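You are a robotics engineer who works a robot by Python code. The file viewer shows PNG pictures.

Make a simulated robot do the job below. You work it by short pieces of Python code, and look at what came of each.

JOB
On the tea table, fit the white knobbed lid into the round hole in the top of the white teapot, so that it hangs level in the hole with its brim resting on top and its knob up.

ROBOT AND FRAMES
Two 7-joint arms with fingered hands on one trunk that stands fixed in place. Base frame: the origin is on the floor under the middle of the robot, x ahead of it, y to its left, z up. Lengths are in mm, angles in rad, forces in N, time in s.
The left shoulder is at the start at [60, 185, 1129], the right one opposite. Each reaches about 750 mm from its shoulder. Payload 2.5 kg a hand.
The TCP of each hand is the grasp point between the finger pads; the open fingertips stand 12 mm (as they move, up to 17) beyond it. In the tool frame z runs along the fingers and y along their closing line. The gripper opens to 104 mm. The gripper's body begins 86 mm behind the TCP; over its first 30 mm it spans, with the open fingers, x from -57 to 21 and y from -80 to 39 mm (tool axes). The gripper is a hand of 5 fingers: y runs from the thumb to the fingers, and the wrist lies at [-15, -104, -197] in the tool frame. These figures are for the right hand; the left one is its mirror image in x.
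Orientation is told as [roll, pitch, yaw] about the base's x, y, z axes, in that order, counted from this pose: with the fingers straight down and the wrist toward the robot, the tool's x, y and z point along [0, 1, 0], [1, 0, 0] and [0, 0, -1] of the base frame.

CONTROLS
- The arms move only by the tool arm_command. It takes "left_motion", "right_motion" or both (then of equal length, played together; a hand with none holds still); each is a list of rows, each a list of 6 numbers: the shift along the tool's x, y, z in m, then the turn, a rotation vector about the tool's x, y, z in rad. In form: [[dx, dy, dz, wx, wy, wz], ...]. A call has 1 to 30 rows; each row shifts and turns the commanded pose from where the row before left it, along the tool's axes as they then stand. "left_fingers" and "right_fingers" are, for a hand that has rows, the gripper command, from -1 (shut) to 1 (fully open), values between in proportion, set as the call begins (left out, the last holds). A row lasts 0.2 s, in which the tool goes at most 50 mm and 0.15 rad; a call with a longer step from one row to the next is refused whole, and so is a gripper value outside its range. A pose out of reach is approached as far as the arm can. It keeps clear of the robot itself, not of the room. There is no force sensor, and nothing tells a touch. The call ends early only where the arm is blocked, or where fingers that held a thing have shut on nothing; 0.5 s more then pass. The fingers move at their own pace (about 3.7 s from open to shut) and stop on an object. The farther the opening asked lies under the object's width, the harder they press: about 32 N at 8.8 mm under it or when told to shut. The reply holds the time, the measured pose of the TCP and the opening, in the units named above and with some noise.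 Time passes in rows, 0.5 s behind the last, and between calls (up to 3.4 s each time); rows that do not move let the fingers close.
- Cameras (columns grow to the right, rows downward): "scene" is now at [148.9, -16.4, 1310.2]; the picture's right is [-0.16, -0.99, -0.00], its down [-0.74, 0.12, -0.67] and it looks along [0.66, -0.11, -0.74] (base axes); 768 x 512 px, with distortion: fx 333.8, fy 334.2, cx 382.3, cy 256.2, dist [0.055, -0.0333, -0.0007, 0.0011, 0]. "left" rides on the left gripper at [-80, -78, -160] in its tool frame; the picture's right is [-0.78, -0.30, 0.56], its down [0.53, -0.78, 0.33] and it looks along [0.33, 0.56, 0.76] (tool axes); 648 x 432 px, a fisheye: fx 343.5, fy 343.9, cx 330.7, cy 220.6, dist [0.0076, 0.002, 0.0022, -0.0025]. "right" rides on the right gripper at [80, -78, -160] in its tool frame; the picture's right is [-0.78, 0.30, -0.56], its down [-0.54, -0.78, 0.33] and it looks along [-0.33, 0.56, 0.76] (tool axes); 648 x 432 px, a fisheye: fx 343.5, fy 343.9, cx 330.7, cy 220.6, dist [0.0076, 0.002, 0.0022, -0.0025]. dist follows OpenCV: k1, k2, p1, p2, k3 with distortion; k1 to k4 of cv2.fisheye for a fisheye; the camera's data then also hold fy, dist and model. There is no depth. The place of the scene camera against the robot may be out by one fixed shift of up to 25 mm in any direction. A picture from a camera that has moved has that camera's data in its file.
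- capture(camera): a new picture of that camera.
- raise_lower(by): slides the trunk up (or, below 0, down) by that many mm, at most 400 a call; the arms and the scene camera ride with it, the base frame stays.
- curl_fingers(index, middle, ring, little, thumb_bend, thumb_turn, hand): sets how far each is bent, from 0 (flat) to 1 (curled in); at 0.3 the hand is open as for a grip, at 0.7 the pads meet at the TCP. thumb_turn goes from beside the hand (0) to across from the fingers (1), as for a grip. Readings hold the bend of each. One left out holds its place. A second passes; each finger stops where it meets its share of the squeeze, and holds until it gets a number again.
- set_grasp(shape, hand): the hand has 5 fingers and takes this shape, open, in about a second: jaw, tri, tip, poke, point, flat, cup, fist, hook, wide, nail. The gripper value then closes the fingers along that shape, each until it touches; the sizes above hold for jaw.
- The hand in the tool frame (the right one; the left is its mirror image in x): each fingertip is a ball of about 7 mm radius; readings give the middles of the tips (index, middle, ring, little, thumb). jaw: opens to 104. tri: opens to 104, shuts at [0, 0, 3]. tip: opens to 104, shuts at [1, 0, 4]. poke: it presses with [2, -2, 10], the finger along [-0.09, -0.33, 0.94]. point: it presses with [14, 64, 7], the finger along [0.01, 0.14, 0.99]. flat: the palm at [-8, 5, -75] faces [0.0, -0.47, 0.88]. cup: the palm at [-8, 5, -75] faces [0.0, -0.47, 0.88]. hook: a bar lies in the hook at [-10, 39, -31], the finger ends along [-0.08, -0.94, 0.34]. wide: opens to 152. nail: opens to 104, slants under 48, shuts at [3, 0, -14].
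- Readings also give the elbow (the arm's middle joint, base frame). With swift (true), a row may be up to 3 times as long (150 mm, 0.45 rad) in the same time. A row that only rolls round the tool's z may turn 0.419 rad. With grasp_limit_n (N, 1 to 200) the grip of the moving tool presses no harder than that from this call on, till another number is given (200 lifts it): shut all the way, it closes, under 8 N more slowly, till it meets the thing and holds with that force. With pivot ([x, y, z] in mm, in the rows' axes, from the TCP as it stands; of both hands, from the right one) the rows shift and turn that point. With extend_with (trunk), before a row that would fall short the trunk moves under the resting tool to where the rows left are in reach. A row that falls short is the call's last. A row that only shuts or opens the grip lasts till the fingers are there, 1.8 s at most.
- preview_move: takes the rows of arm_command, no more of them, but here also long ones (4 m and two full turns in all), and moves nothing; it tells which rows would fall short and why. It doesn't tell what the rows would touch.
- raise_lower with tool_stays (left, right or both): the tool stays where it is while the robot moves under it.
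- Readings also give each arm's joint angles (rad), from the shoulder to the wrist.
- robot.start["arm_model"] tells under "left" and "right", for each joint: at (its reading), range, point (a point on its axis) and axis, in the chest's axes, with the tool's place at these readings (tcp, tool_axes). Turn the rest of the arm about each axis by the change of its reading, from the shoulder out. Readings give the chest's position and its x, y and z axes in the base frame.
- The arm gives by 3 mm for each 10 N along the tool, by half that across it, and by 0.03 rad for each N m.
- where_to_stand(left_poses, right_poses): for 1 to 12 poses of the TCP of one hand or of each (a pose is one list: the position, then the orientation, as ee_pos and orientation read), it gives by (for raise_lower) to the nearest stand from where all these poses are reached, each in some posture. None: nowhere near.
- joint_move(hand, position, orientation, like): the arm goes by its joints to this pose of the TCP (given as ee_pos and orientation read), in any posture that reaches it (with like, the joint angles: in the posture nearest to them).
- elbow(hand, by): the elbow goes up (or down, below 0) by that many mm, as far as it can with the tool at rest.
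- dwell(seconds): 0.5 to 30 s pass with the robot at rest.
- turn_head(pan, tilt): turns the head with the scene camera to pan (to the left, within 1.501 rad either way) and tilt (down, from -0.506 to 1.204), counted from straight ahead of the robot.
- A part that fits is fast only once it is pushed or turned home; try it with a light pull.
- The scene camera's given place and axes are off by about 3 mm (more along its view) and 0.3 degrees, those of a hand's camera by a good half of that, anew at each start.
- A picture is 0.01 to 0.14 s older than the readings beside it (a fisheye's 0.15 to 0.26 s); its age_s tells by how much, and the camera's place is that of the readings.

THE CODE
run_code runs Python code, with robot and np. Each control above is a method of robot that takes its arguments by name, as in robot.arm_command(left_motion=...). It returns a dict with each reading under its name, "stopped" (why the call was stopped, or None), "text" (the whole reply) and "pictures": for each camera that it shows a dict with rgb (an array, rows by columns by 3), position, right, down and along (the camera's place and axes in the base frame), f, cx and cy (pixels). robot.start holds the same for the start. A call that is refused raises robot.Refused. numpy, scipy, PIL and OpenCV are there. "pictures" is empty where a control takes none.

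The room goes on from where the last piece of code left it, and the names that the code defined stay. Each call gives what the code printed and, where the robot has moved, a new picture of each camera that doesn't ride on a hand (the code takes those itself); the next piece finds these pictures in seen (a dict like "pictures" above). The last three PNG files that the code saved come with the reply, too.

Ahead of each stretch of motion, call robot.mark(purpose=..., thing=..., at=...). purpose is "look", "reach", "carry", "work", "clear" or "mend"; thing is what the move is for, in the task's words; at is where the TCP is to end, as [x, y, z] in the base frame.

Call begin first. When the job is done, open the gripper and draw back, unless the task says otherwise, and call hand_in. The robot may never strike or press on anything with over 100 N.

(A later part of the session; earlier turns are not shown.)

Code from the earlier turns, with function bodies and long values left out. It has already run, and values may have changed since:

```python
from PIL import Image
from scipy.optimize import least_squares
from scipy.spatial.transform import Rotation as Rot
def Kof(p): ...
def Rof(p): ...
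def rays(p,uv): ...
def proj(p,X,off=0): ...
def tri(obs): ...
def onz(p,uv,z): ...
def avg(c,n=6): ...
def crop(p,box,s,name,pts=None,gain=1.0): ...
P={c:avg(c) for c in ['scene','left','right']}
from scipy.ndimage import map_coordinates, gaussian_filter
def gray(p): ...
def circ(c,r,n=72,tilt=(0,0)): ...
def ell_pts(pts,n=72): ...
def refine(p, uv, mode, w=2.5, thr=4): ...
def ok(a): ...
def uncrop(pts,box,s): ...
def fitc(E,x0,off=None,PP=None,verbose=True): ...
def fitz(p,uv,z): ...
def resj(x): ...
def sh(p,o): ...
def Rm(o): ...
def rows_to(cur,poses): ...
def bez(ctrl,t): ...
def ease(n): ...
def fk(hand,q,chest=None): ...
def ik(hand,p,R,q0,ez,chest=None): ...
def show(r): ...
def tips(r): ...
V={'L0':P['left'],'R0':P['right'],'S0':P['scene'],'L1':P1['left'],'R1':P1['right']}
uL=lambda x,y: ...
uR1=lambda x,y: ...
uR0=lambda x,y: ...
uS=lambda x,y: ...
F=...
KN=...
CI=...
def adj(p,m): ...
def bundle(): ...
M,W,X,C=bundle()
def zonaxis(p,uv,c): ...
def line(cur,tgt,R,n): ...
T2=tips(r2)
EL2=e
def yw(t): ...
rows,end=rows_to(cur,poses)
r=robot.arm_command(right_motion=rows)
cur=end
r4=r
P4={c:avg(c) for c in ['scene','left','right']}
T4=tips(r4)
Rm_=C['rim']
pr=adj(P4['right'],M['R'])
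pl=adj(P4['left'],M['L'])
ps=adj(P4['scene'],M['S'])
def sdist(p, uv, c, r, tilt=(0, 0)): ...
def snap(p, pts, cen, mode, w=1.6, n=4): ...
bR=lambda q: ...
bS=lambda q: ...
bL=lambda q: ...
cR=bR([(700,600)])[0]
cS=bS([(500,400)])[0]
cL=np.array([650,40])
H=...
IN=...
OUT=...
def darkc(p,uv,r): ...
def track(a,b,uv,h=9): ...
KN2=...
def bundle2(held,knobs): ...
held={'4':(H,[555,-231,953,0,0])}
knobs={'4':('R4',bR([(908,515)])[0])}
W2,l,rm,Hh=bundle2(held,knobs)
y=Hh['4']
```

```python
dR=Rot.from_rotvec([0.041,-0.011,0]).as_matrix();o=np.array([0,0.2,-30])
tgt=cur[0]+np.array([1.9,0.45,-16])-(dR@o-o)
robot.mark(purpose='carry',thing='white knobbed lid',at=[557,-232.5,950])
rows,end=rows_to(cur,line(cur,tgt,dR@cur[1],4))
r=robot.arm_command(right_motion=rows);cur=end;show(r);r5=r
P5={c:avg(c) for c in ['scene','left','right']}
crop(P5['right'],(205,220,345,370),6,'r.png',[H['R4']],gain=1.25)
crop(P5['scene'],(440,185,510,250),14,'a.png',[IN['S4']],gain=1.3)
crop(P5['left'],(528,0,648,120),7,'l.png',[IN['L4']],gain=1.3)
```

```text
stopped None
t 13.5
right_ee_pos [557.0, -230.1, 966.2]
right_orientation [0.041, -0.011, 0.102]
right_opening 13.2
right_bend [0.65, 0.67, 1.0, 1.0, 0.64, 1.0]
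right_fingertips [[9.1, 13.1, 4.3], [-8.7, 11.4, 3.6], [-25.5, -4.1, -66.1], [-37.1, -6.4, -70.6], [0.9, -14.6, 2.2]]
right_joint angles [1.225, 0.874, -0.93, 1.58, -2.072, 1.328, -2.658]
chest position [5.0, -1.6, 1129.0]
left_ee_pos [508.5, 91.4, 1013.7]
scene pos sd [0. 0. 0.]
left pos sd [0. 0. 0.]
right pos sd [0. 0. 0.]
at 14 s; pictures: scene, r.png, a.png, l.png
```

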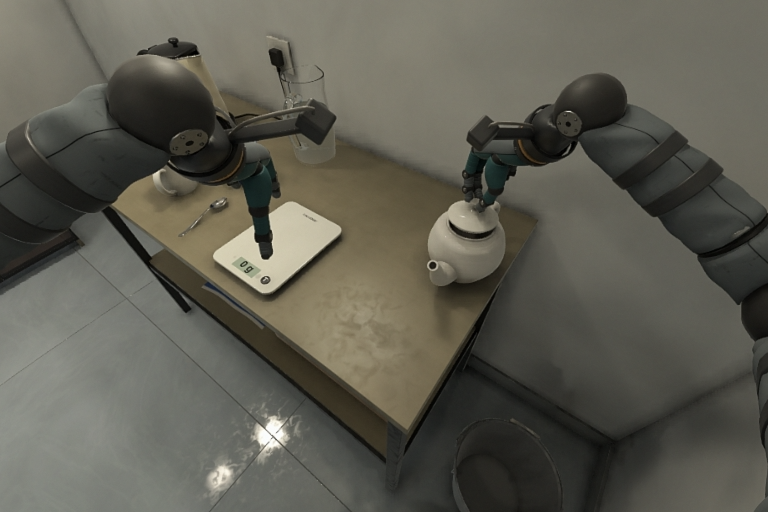

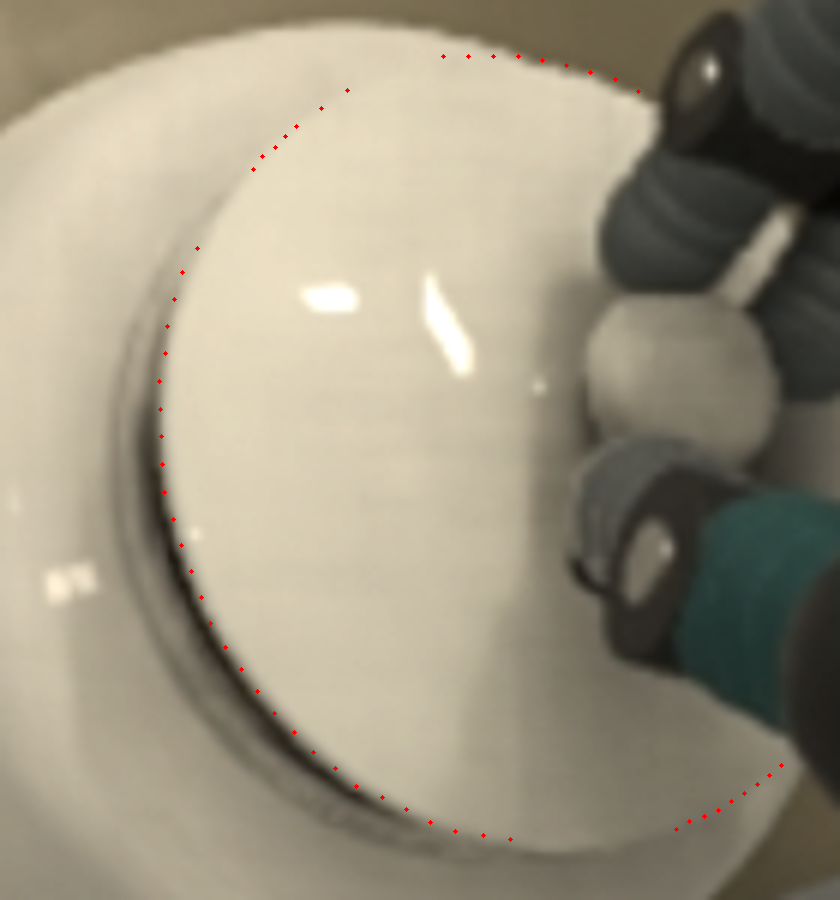

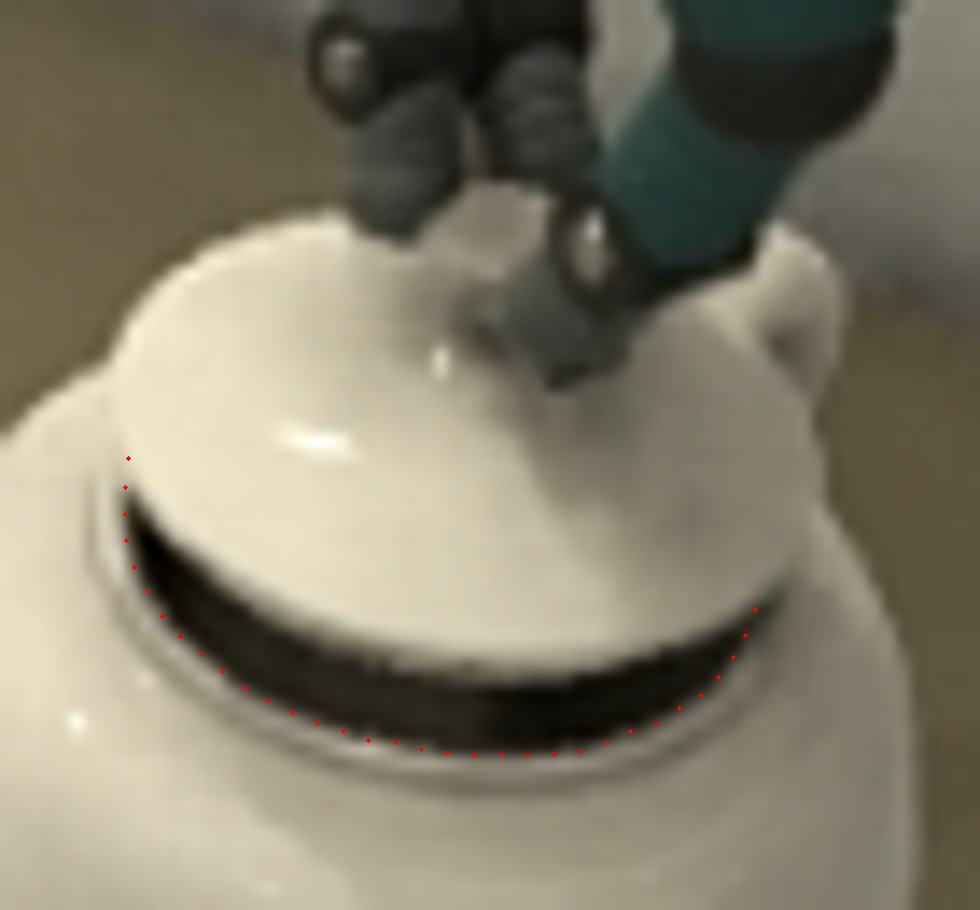

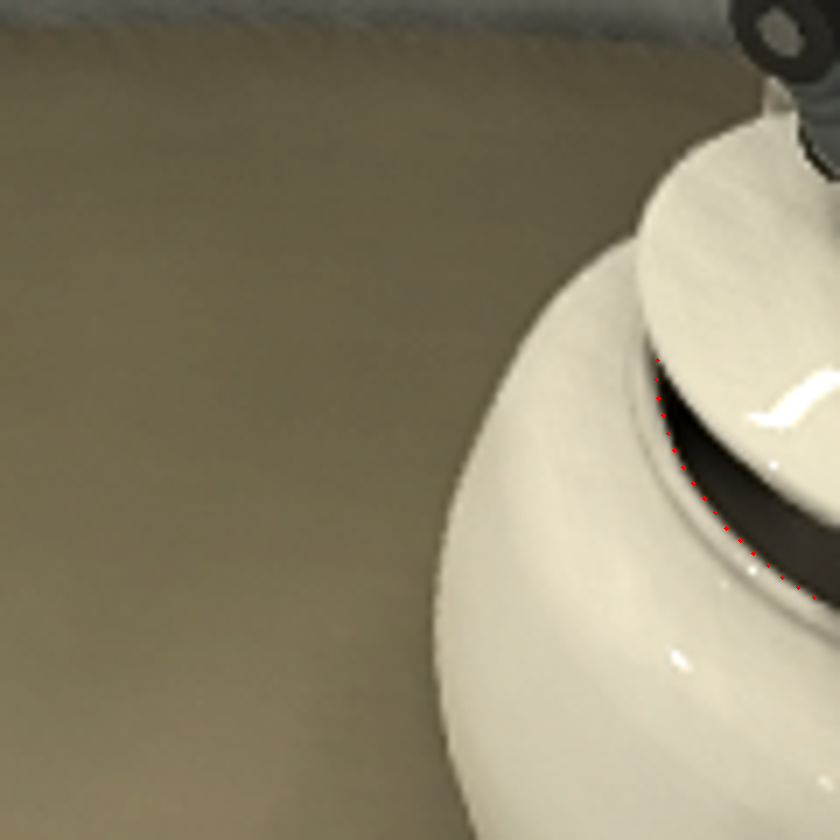

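```python
V.update({'R5':P5['right'],'S5':P5['scene'],'L5':P5['left']})
cS5=bS([(470,470)])[0]
H5={'R5':np.vstack([H['R4'],snap(P5['right'],uncrop([(480,845),(550,852),(620,845)],(205,220),6),cR,-1)]),
 'S5':np.vstack([snap(P5['scene'],bS([(330,214),(240,232),(165,275),(120,340)]),cS5,-1),snap(P5['scene'],bS([(145,510),(200,568),(290,622),(400,660),(520,678),(640,660),(740,612)]),cS5,-1),snap(P5['scene'],bS([(822,490),(823,460),(818,430)]),cS5,-1)]),
 'L5':np.vstack([snap(P5['left'],bL([(750,120),(700,146),(660,188),(640,230)]),cL,-1),snap(P5['left'],bL([(672,380),(720,438),(770,484),(815,512)]),cL,-1)])}
def resnap(p,pts,cen,mode): return snap(p,pts[::4],cen,mode)
IN['S5']=resnap(P5['scene'],IN['S4'][2:],bS([(450,540)])[0],1);IN['L5']=resnap(P5['left'],IN['L4'][2:],np.array([655,55]),1)
IN['R5']=snap(P5['right'],uncrop([(138,470),(146,540),(178,620),(235,705),(300,772)],(205,220),6),cR,1)
F['spout']['R5']=darkc(P5['right'],proj(adj(P5['right'],M['R']),X['spout'])[0],12.5);F['spout']['R5']=darkc(P5['right'],F['spout']['R5'],12)
F['spout']['S5']=track(P['scene'],P5['scene'],F['spout']['S0'],5)
for f in ['T','zero']:
    F[f]['S5']=track(P['scene'],P5['scene'],F[f]['S0']);F[f]['L5']=track(P['left'],P5['left'],F[f]['L0'])
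held['5']=(H5,[557,-231,936,0,0]);knobs['5']=('R5',knobs['4'][1])
W2,l,rm,Hh=bundle2(held,knobs);y=Hh['5']
# check by the pot's belly outline (a body of revolution) in the hand camera
def belly(p,pts,box,s):
    e=np.vstack([snap(p,uncrop(q,box,s),np.array([250,305]),-1,w=3) for q in pts])
    f=lambda x:sdist(p,e,np.array([x[0],x[1],x[2]]),x[3])
    return e
crop(W2['R5'],(70,205,370,405),4,'r.png',[H5['R5'],IN['R5'],proj(W2['R5'],circ(rm[:3],rm[3]+rm[4],60)),[F['spout']['R5']]],gain=1.25)
print(P4['right']['position'],P5['right']['position'])
Rc4=Rof(W2['R4']);print('lid in cam',Rc4.T@(Hh['4'][:3]-W2['R4']['position']),Rof(W2['R5']).T@(y[:3]-W2['R5']['position']))
```

```text
cost 82.2 1004 {'L': array([-0.3,  1. , -2. , -0.4,  1.8,  0.6]), 'R': array([ 1.2,  0.6,  2.4,  0.3, -2.6,  3.7]), 'S': array([ -8.2,  -3.5, -12.1,   0.1,  -0.3,  -3.4])}
lid on table [572.71  -6.15 810.16  41.73   1.26] rim [ 556.06 -230.89  917.14   41.41    2.29]
4 [ 554.31 -231.4   952.54   -4.47    1.16] minus rim [-1.76 -0.5  35.4  -4.47  1.16] sd [0.24 0.25 0.5  0.74 0.72]
5 [ 557.   -231.24  935.89    0.22    0.71] minus rim [ 0.93 -0.35 18.75  0.22  0.71] sd [0.27 0.34 0.56 0.84 0.74]
[ 469.4 -160.3 1143.8] [ 468.5 -166.4 1128.9]
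lid in cam [-21.0662187   45.56791855 213.23915223] [-21.24784452  45.66438934 213.34469015]
at 14 s; pictures: r.png
```

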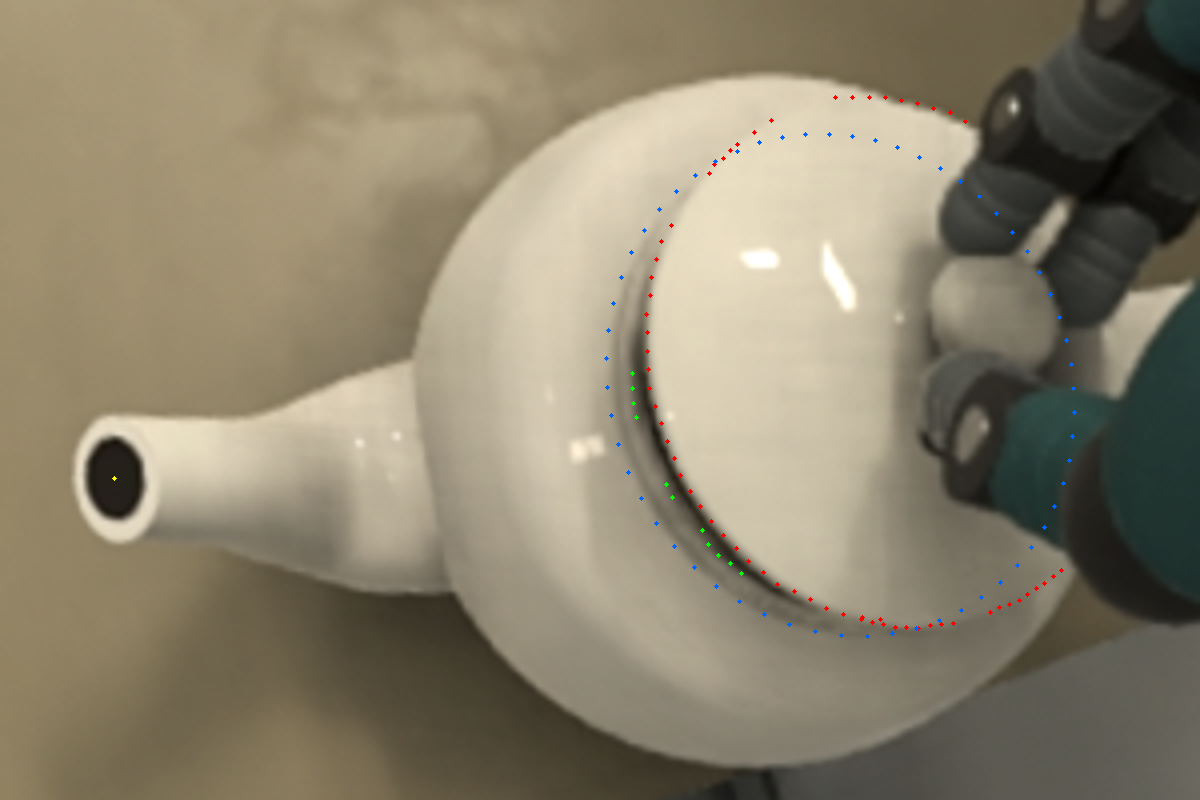

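```python
d=np.array([-0.8,0.3,0])
poses=[(cur[0]+d*a+[0,0,-z],cur[1]) for a,z in [(.7,2),(1,5.5),(1,9),(1,12),(1,14.3),(1,15.6)]]
robot.mark(purpose='carry',thing='white knobbed lid',at=[float(v) for v in poses[-1][0].round(1)])
rows,end=rows_to(cur,poses)
r=robot.arm_command(right_motion=rows);cur=end;show(r);r6=r
P6={c:avg(c) for c in ['scene','left','right']}
seat=circ(rm[:3]+[0,0,rm[4]+l[4]],l[3]+l[4],48)
crop(P6['right'],(205,220,345,370),6,'r.png',[H['R4']],gain=1.25)
crop(P6['scene'],(440,185,510,250),14,'a.png',[IN['S4'],proj(W2['S5'],seat)],gain=1.3)
crop(P6['left'],(528,0,648,120),7,'l.png',[IN['L4'],proj(W2['L5'],seat)],gain=1.3)
print('spout',track(P5['scene'],P6['scene'],F['spout']['S5'],5)-F['spout']['S5'])
```

```text
stopped None
t 15.0
right_ee_pos [557.2, -230.3, 950.0]
right_orientation [0.041, -0.011, 0.102]
right_opening 13.2
right_bend [0.65, 0.67, 1.0, 1.0, 0.64, 1.0]
right_fingertips [[9.1, 13.1, 4.3], [-8.5, 12.1, 3.1], [-25.5, -4.1, -66.1], [-37.1, -6.4, -70.6], [0.9, -14.6, 2.2]]
right_joint angles [1.19, 0.881, -0.939, 1.59, -2.089, 1.293, -2.648]
chest position [5.0, -1.8, 1129.1]
left_ee_pos [508.5, 91.1, 1013.7]
scene pos sd [0. 0. 0.]
left pos sd [0. 0. 0.]
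right pos sd [0. 0. 0.]
spout [-0.18064983  0.00244605]
at 15 s; pictures: scene, r.png, a.png, l.png
```

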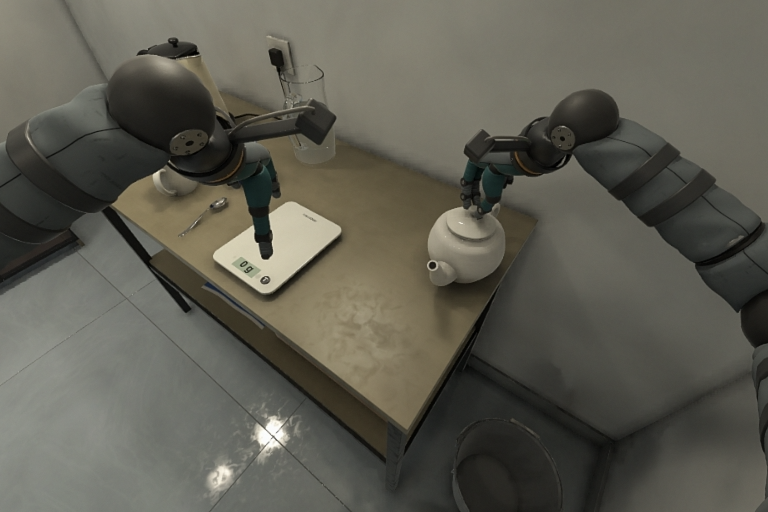

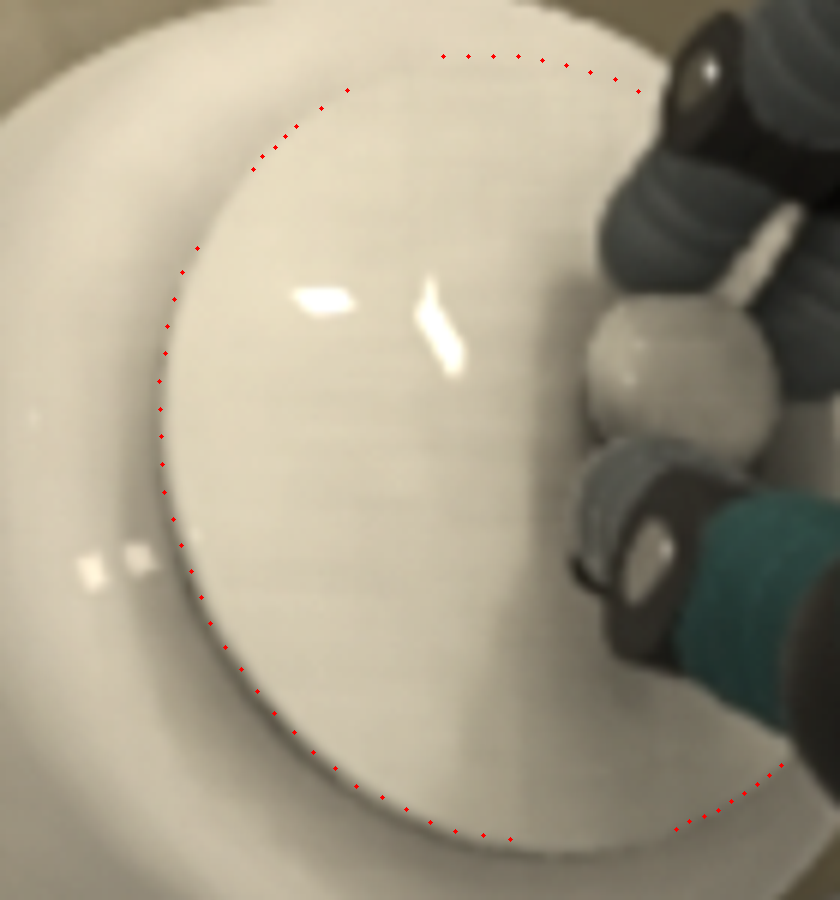

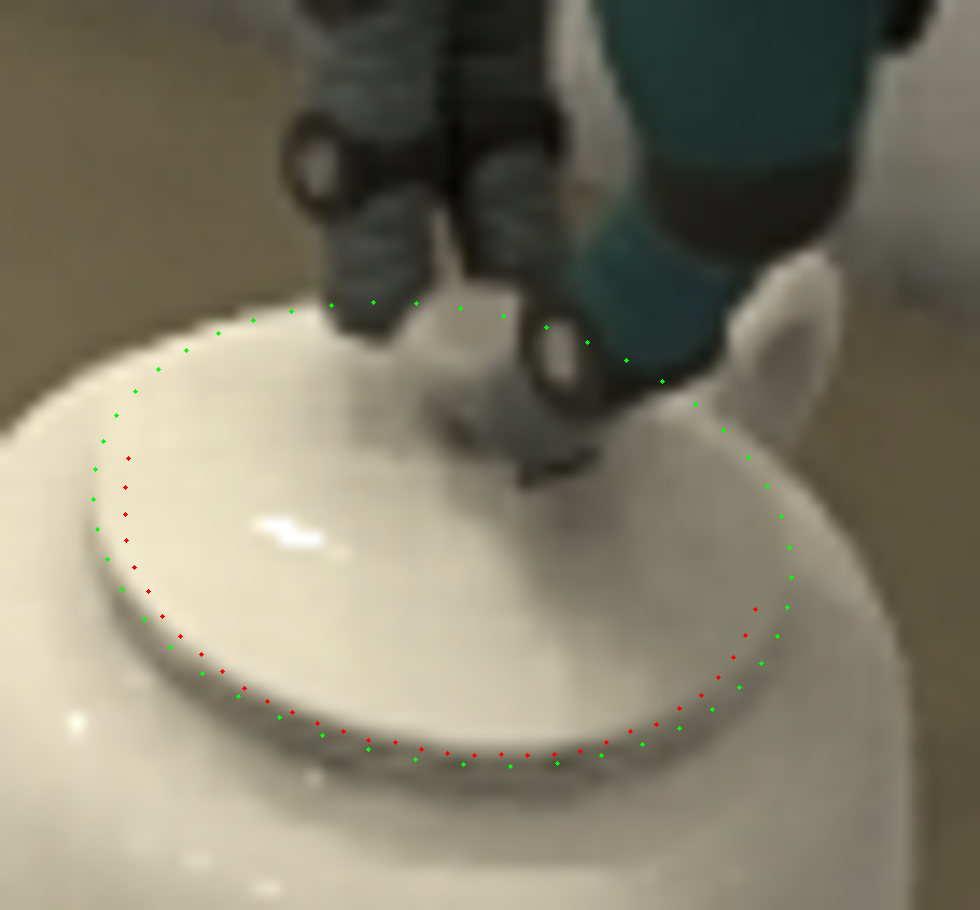

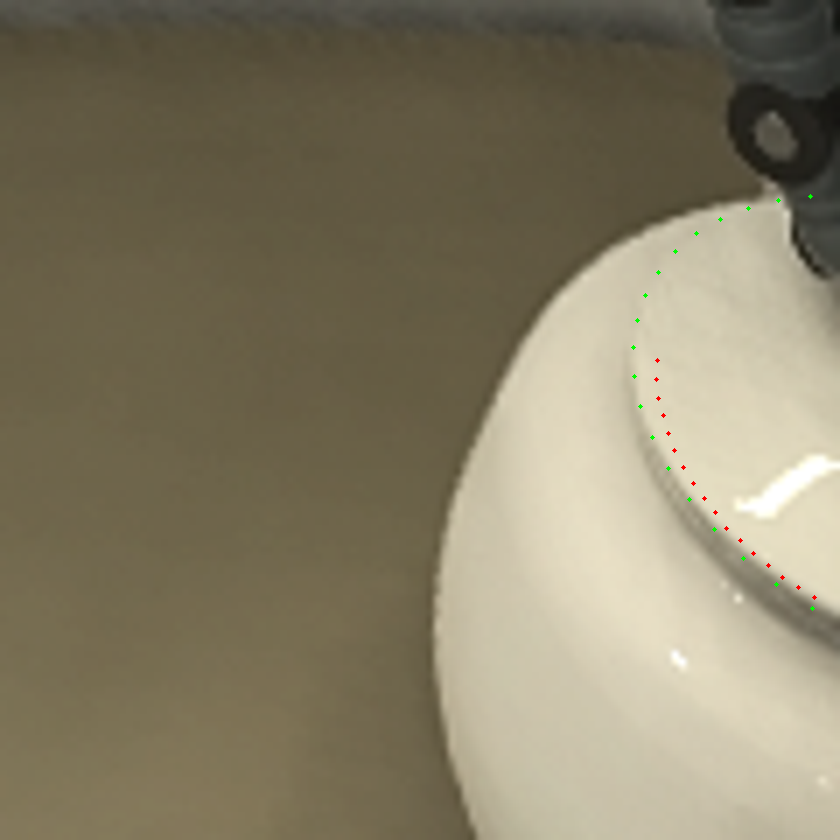

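```python
poses=[(cur[0]+[0,0,-z],cur[1]) for z in (1.2,2.0)]
robot.mark(purpose='carry',thing='white knobbed lid',at=[float(v) for v in poses[-1][0].round(1)])
rows,end=rows_to(cur,poses)
r=robot.arm_command(right_motion=rows);cur=end;show(r);r7=r
P7={c:avg(c) for c in ['scene','left','right']}
crop(P7['right'],(205,220,345,370),6,'r.png',[H['R4']],gain=1.25)
crop(P7['scene'],(440,185,510,250),14,'a.png',[IN['S4'],proj(W2['S5'],seat)],gain=1.3)
print('spout',track(P6['scene'],P7['scene'],F['spout']['S5'],5)-F['spout']['S5'])
for q in ([232,295],[245,330],[270,355]):print('brim in hand',track(P6['right'],P7['right'],np.array(q,float),8)-q)
```

```text
stopped None
t 15.5
right_ee_pos [556.1, -230.5, 951.9]
right_orientation [0.041, -0.012, 0.102]
right_opening 13.2
right_bend [0.65, 0.67, 1.0, 1.0, 0.64, 1.0]
right_fingertips [[9.1, 13.1, 4.3], [-8.5, 12.1, 3.1], [-25.5, -4.1, -66.1], [-37.1, -6.4, -70.6], [0.9, -14.6, 2.2]]
right_joint angles [1.187, 0.885, -0.939, 1.592, -2.089, 1.288, -2.648]
chest position [4.8, -1.9, 1129.1]
left_ee_pos [508.3, 91.0, 1013.8]
scene pos sd [0. 0. 0.]
left pos sd [0. 0. 0.]
right pos sd [0. 0. 0.]
spout [-0.43306898  0.43569413]
brim in hand [-0.27770191  0.36481767]
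brim in hand [0.23839334 0.40314409]
brim in hand [-0.17507518 -0.21035337]
at 16 s; pictures: scene, r.png, a.png
```

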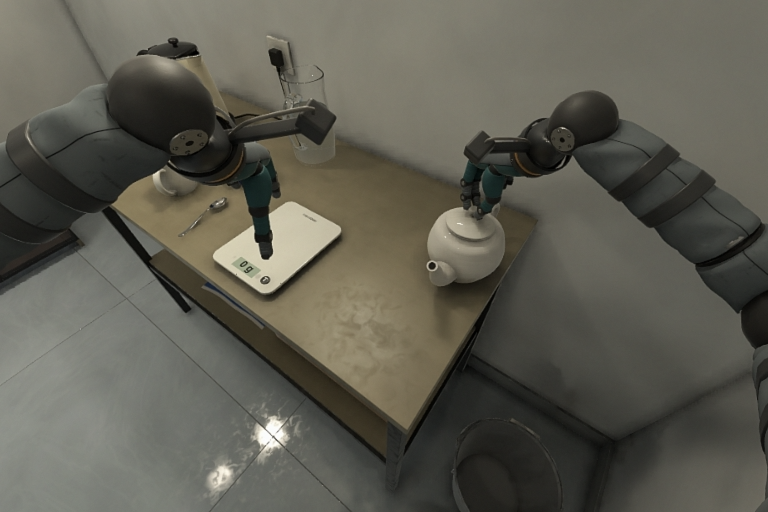

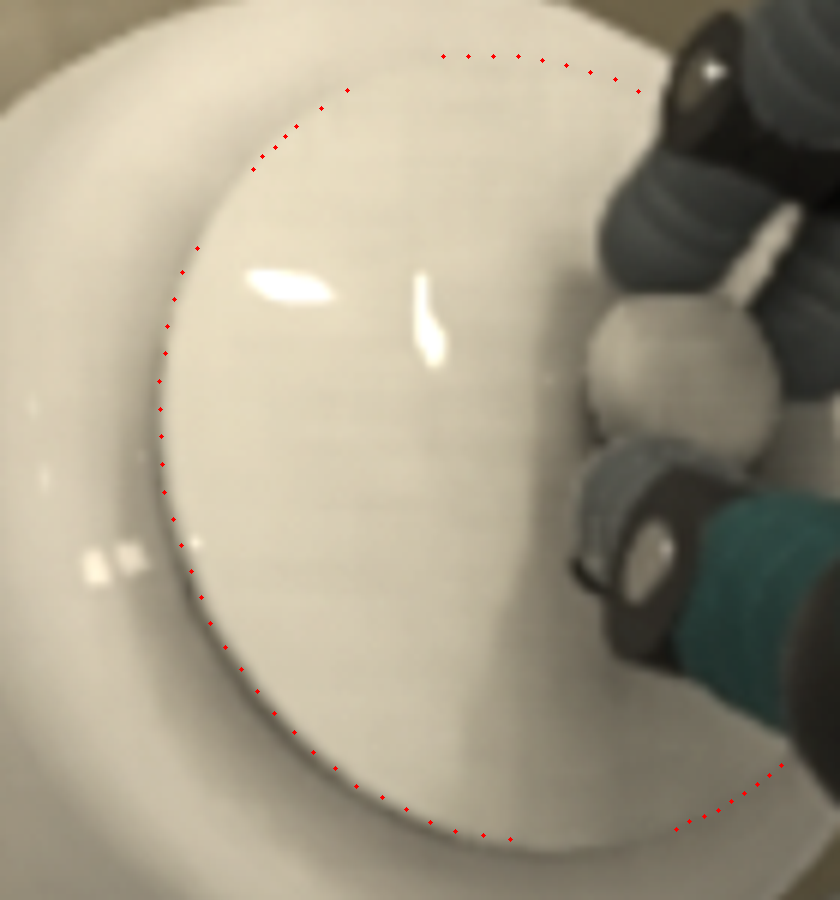

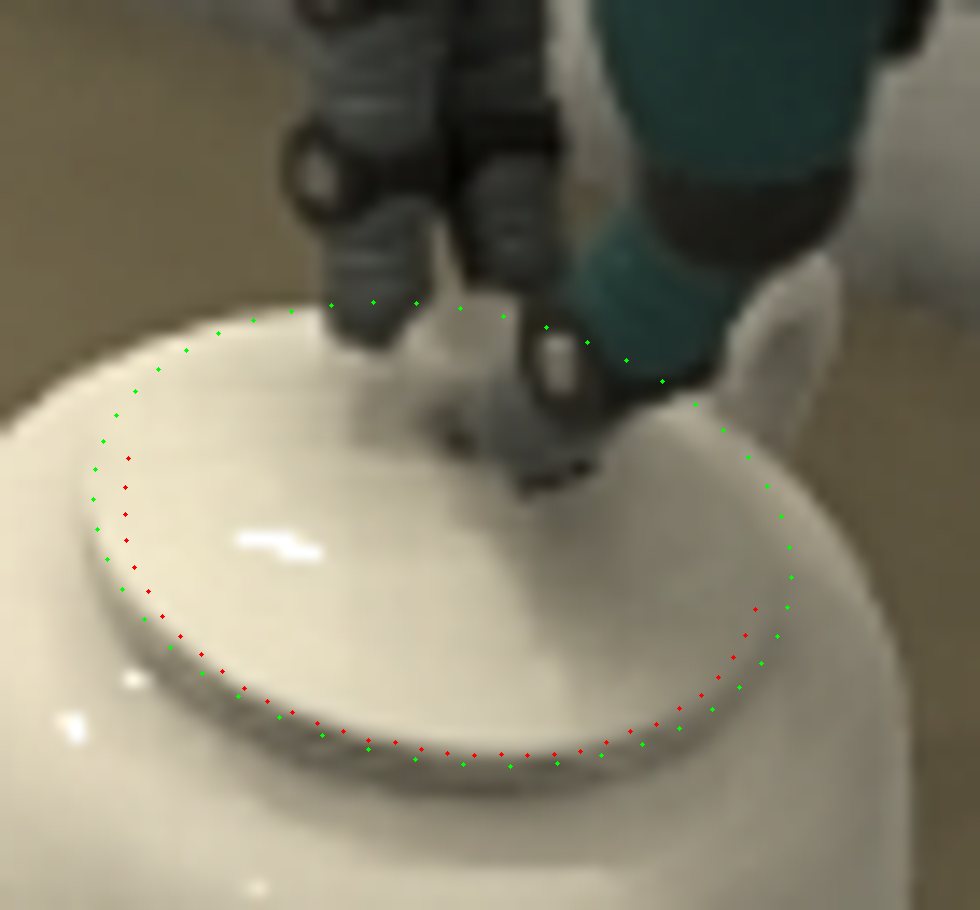

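```python
fin=[505,-262,1045]
robot.mark(purpose='clear',thing='white knobbed lid',at=fin)
ctrl=[cur[0],cur[0]+[0,0,55],[545,-240,1035],fin]
rv=Rot.from_matrix(cur[1].T@Rm([0,0,0.05])).as_rotvec()
poses=[(bez(ctrl,t),cur[1]@Rot.from_rotvec(rv*t).as_matrix()) for t in ease(8)]
rows,end=rows_to(cur,poses)
t=robot.preview_move(right_motion=rows)['text'];print(t)
r=robot.arm_command(right_motion=[[0,0,0,0,0,0]],right_fingers=-0.25);show(r)
if r['right_opening']>30 and t.startswith('every row'):
    r=robot.arm_command(right_motion=rows,right_fingers=1);cur=end;show(r)
P8={c:avg(c) for c in ['scene','left','right']}
Image.fromarray(P8['right']['rgb']).resize((1296,864),Image.BICUBIC).save('r.png')
crop(P8['scene'],(420,185,520,290),9,'a.png',[proj(W2['S5'],seat[::2])],gain=1.3)
crop(P8['left'],(528,0,648,120),7,'l.png',[proj(W2['L5'],seat[::2])],gain=1.3)
print('spout',track(P['scene'],P8['scene'],F['spout']['S0'],5)-F['spout']['S0'],'T',track(P['scene'],P8['scene'],F['T']['S0'])-F['T']['S0'])
```

```text
every row is in reach
right fingertips at the last pose, as now bent (base frame): [[516.0, -251.0, 1041.0], [516.0, -269.0, 1042.0], [501.0, -286.0, 1111.0], [500.0, -298.0, 1116.0], [490.0, -261.0, 1043.0]]
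stopped None
t 17.2
right_ee_pos [555.6, -230.3, 948.7]
right_orientation [0.041, -0.011, 0.102]
right_opening 39.3
right_bend [0.55, 0.55, 0.96, 0.96, 0.54, 1.0]
right_fingertips [[9.2, 25.5, 4.1], [-9.1, 27.4, 3.5], [-25.0, -5.5, -56.1], [-36.5, -7.9, -61.9], [0.0, -26.7, 2.6]]
right_joint angles [1.185, 0.881, -0.941, 1.588, -2.091, 1.286, -2.648]
chest position [4.9, -1.5, 1129.1]
left_ee_pos [508.4, 91.5, 1013.7]
stopped None
t 19.2
right_ee_pos [504.0, -262.4, 1045.8]
right_orientation [0.006, -0.004, 0.054]
right_opening 101.8
right_bend [0.3, 0.3, 0.95, 0.96, 0.33, 0.97]
right_fingertips [[9.6, 58.4, 3.7], [-8.7, 58.7, 4.5], [-25.1, -7.4, -55.1], [-36.5, -7.9, -61.9], [-0.6, -59.2, 1.9]]
right_joint angles [1.372, 1.014, -0.86, 1.752, -1.953, 1.571, -2.602]
chest position [4.5, -1.8, 1129.1]
left_ee_pos [508.4, 91.2, 1013.7]
scene pos sd [0. 0. 0.]
left pos sd [0. 0. 0.]
right pos sd [0. 0. 0.]
spout [0.03584825 0.04065914] T [-0.16707972  0.02366692]
at 19 s; pictures: scene, r.png, a.png, l.png
```

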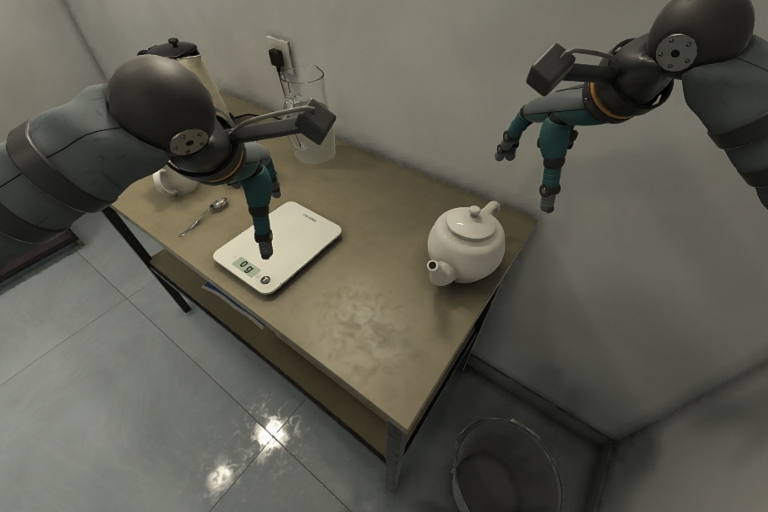

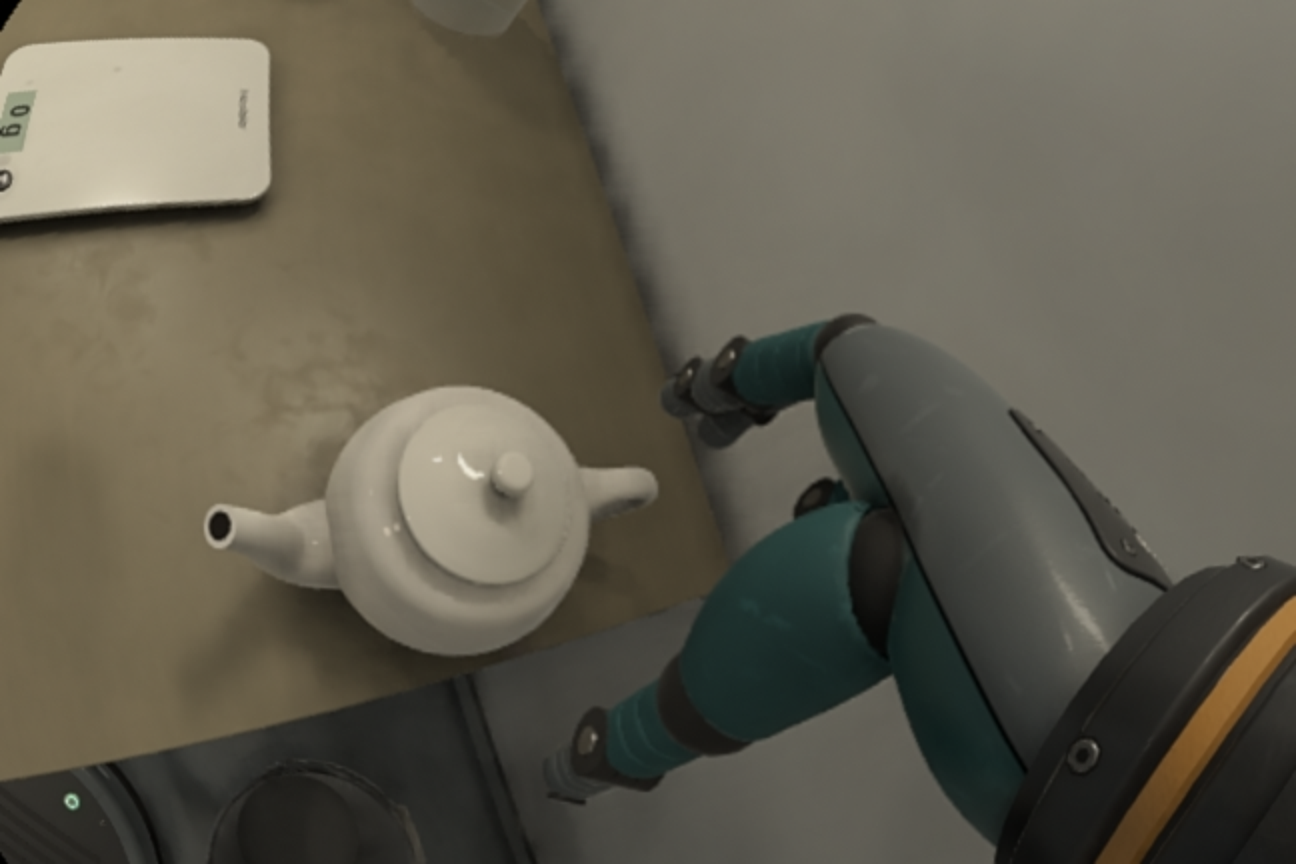

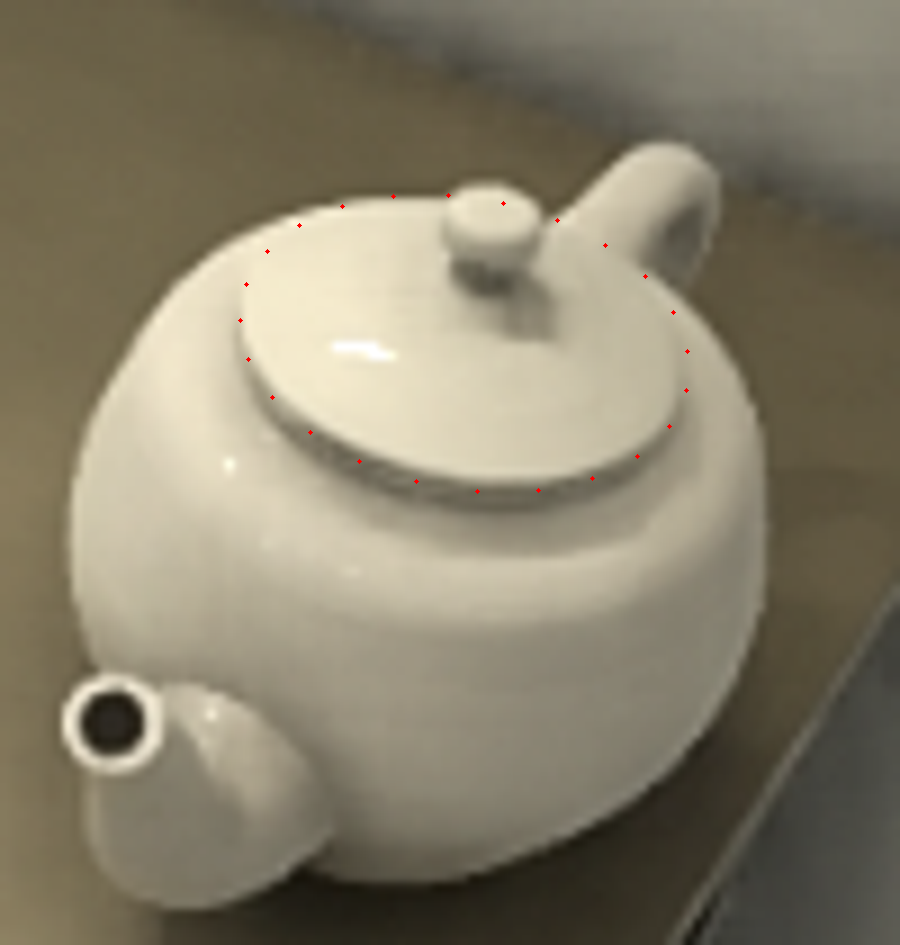

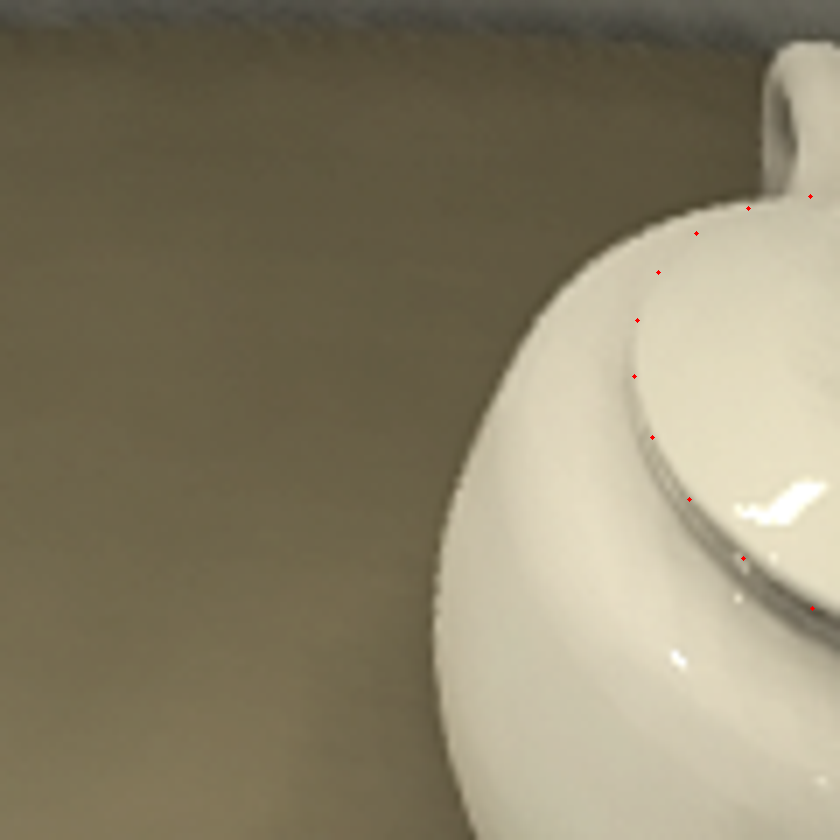

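```python
V.update({'R8':P8['right'],'S8':P8['scene'],'L8':P8['left']})
pr=adj(P8['right'],M['R'])
F['spout']['R8']=darkc(P8['right'],(109.7,262.7),9);F['spout']['S8']=track(P['scene'],P8['scene'],F['spout']['S0'],5)
for f in ['T','zero']:
    F[f]['S8']=track(P['scene'],P8['scene'],F[f]['S0']);F[f]['L8']=track(P['left'],P8['left'],F[f]['L0'])
e=ok(refine(pr,proj(pr,circ(rm[:3]+[0,0,3.5],43,60)),-1,w=3,thr=3))
H8={'R8':e,'S8':snap(P8['scene'],uncrop([(246,345),(275,392),(345,445),(420,473),(500,483),(590,472),(650,438),(682,390)],(420,185),9),np.array([471,222]),-1),
    'L8':snap(P8['left'],bL([(637,390),(658,440),(695,495),(750,552),(815,600)]),np.array([655,55]),-1)}
held['8']=(H8,[556,-231,921,0,0]);knobs['8']=('R8',np.array([511.5/2-.25,474/2-.25]))
W2,l,rm,Hh=bundle2(held,knobs)
c0=rm[:3]+[0,0,rm[4]+l[4]]
crop(W2['R8'],(180,190,300,310),8,'r.png',[proj(W2['R8'],circ(c0,43,36)),proj(W2['R8'],circ(c0+[0,0,25.3],9.6,16))],gain=1.3)
```

```text
cost 93.4 1124 {'L': array([-0.3,  1. , -2.1, -0.8,  1.5,  0.6]), 'R': array([ 1.4,  0.4,  1.8,  0.6, -3.1,  4.6]), 'S': array([ -8.5,  -3.4, -11.8,   0.1,   0. ,  -2.1])}
lid on table [572.06  -6.05 811.22  41.56   1.31] rim [ 555.55 -230.48  917.61   41.35    2.27]
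4 [ 553.76 -230.91  953.03   -4.52    1.06] minus rim [-1.8  -0.43 35.42 -4.52  1.06] sd [0.24 0.25 0.5  0.75 0.73]
5 [ 556.43 -230.75  936.39    0.17    0.61] minus rim [ 0.88 -0.27 18.78  0.17  0.61] sd [0.27 0.34 0.56 0.84 0.74]
8 [ 555.37 -230.06  920.87    4.81    3.5 ] minus rim [-0.18  0.42  3.26  4.81  3.5 ] sd [0.61 0.49 1.02 1.16 1.39]
at 19 s; pictures: r.png
```

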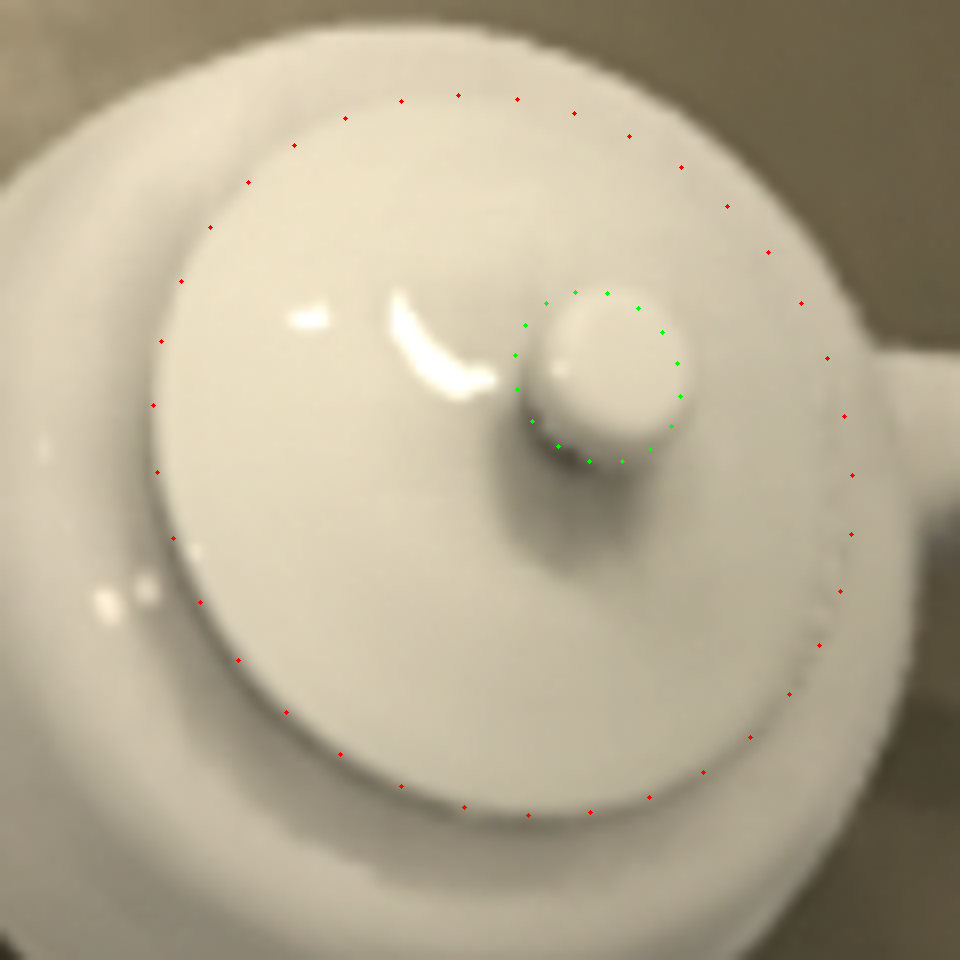

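```python
near=uncrop([(345,445),(420,473),(500,483),(590,472)],(420,185),9)
far=uncrop([(315,211),(345,202),(375,198)],(420,185),9)
nearL=bL([(695,495),(750,552),(815,600)])
for nm,PP in (('held',P6),('pressed',P7),('free',P8)):
    sft=track(P['scene'],PP['scene'],F['spout']['S0'],5)-F['spout']['S0']
    a=snap(PP['scene'],near,np.array([471,222]),-1)-sft;b=snap(PP['scene'],far,np.array([471,222]),-1,w=2)-sft;c=snap(PP['left'],nearL,np.array([655,55]),-1)
    print(nm,'near',np.median(sdist(W2['S0'],a,c0,43)).round(2),'far',np.median(sdist(W2['S0'],b,c0,43)).round(2),'left cam near',np.median(sdist(W2['L8'],c,c0,43)).round(2))
ims=[crop(PP['scene'],(440,195,505,250),8,'a.png',[proj(W2['S8'],circ(c0,43,16)),proj(W2['S8'],circ(c0+[0,0,25.8],9.6,8))],gain=1.3) for PP in (P6,P7,P8)]
Image.fromarray(np.hstack(ims)).save('a.png')
```

```text
held near -1.62 far 0.48 left cam near -0.5
pressed near -1.75 far 0.78 left cam near 0.01
free near -1.61 far -0.07 left cam near -0.47
at 19 s; pictures: a.png
```

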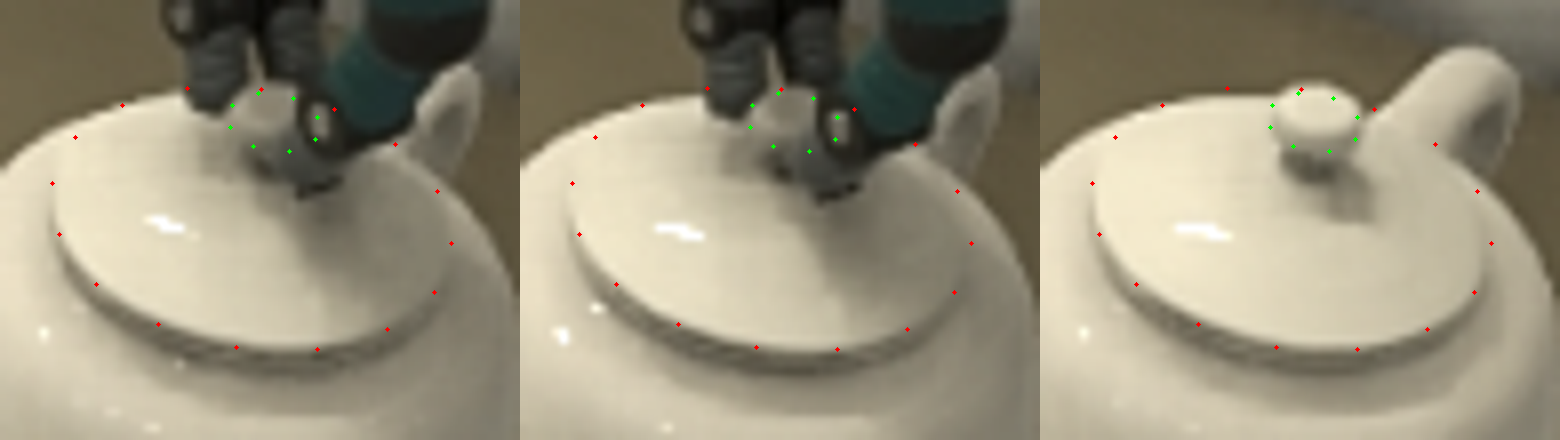

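Request:
hand_in()

```text
Handed in.
```

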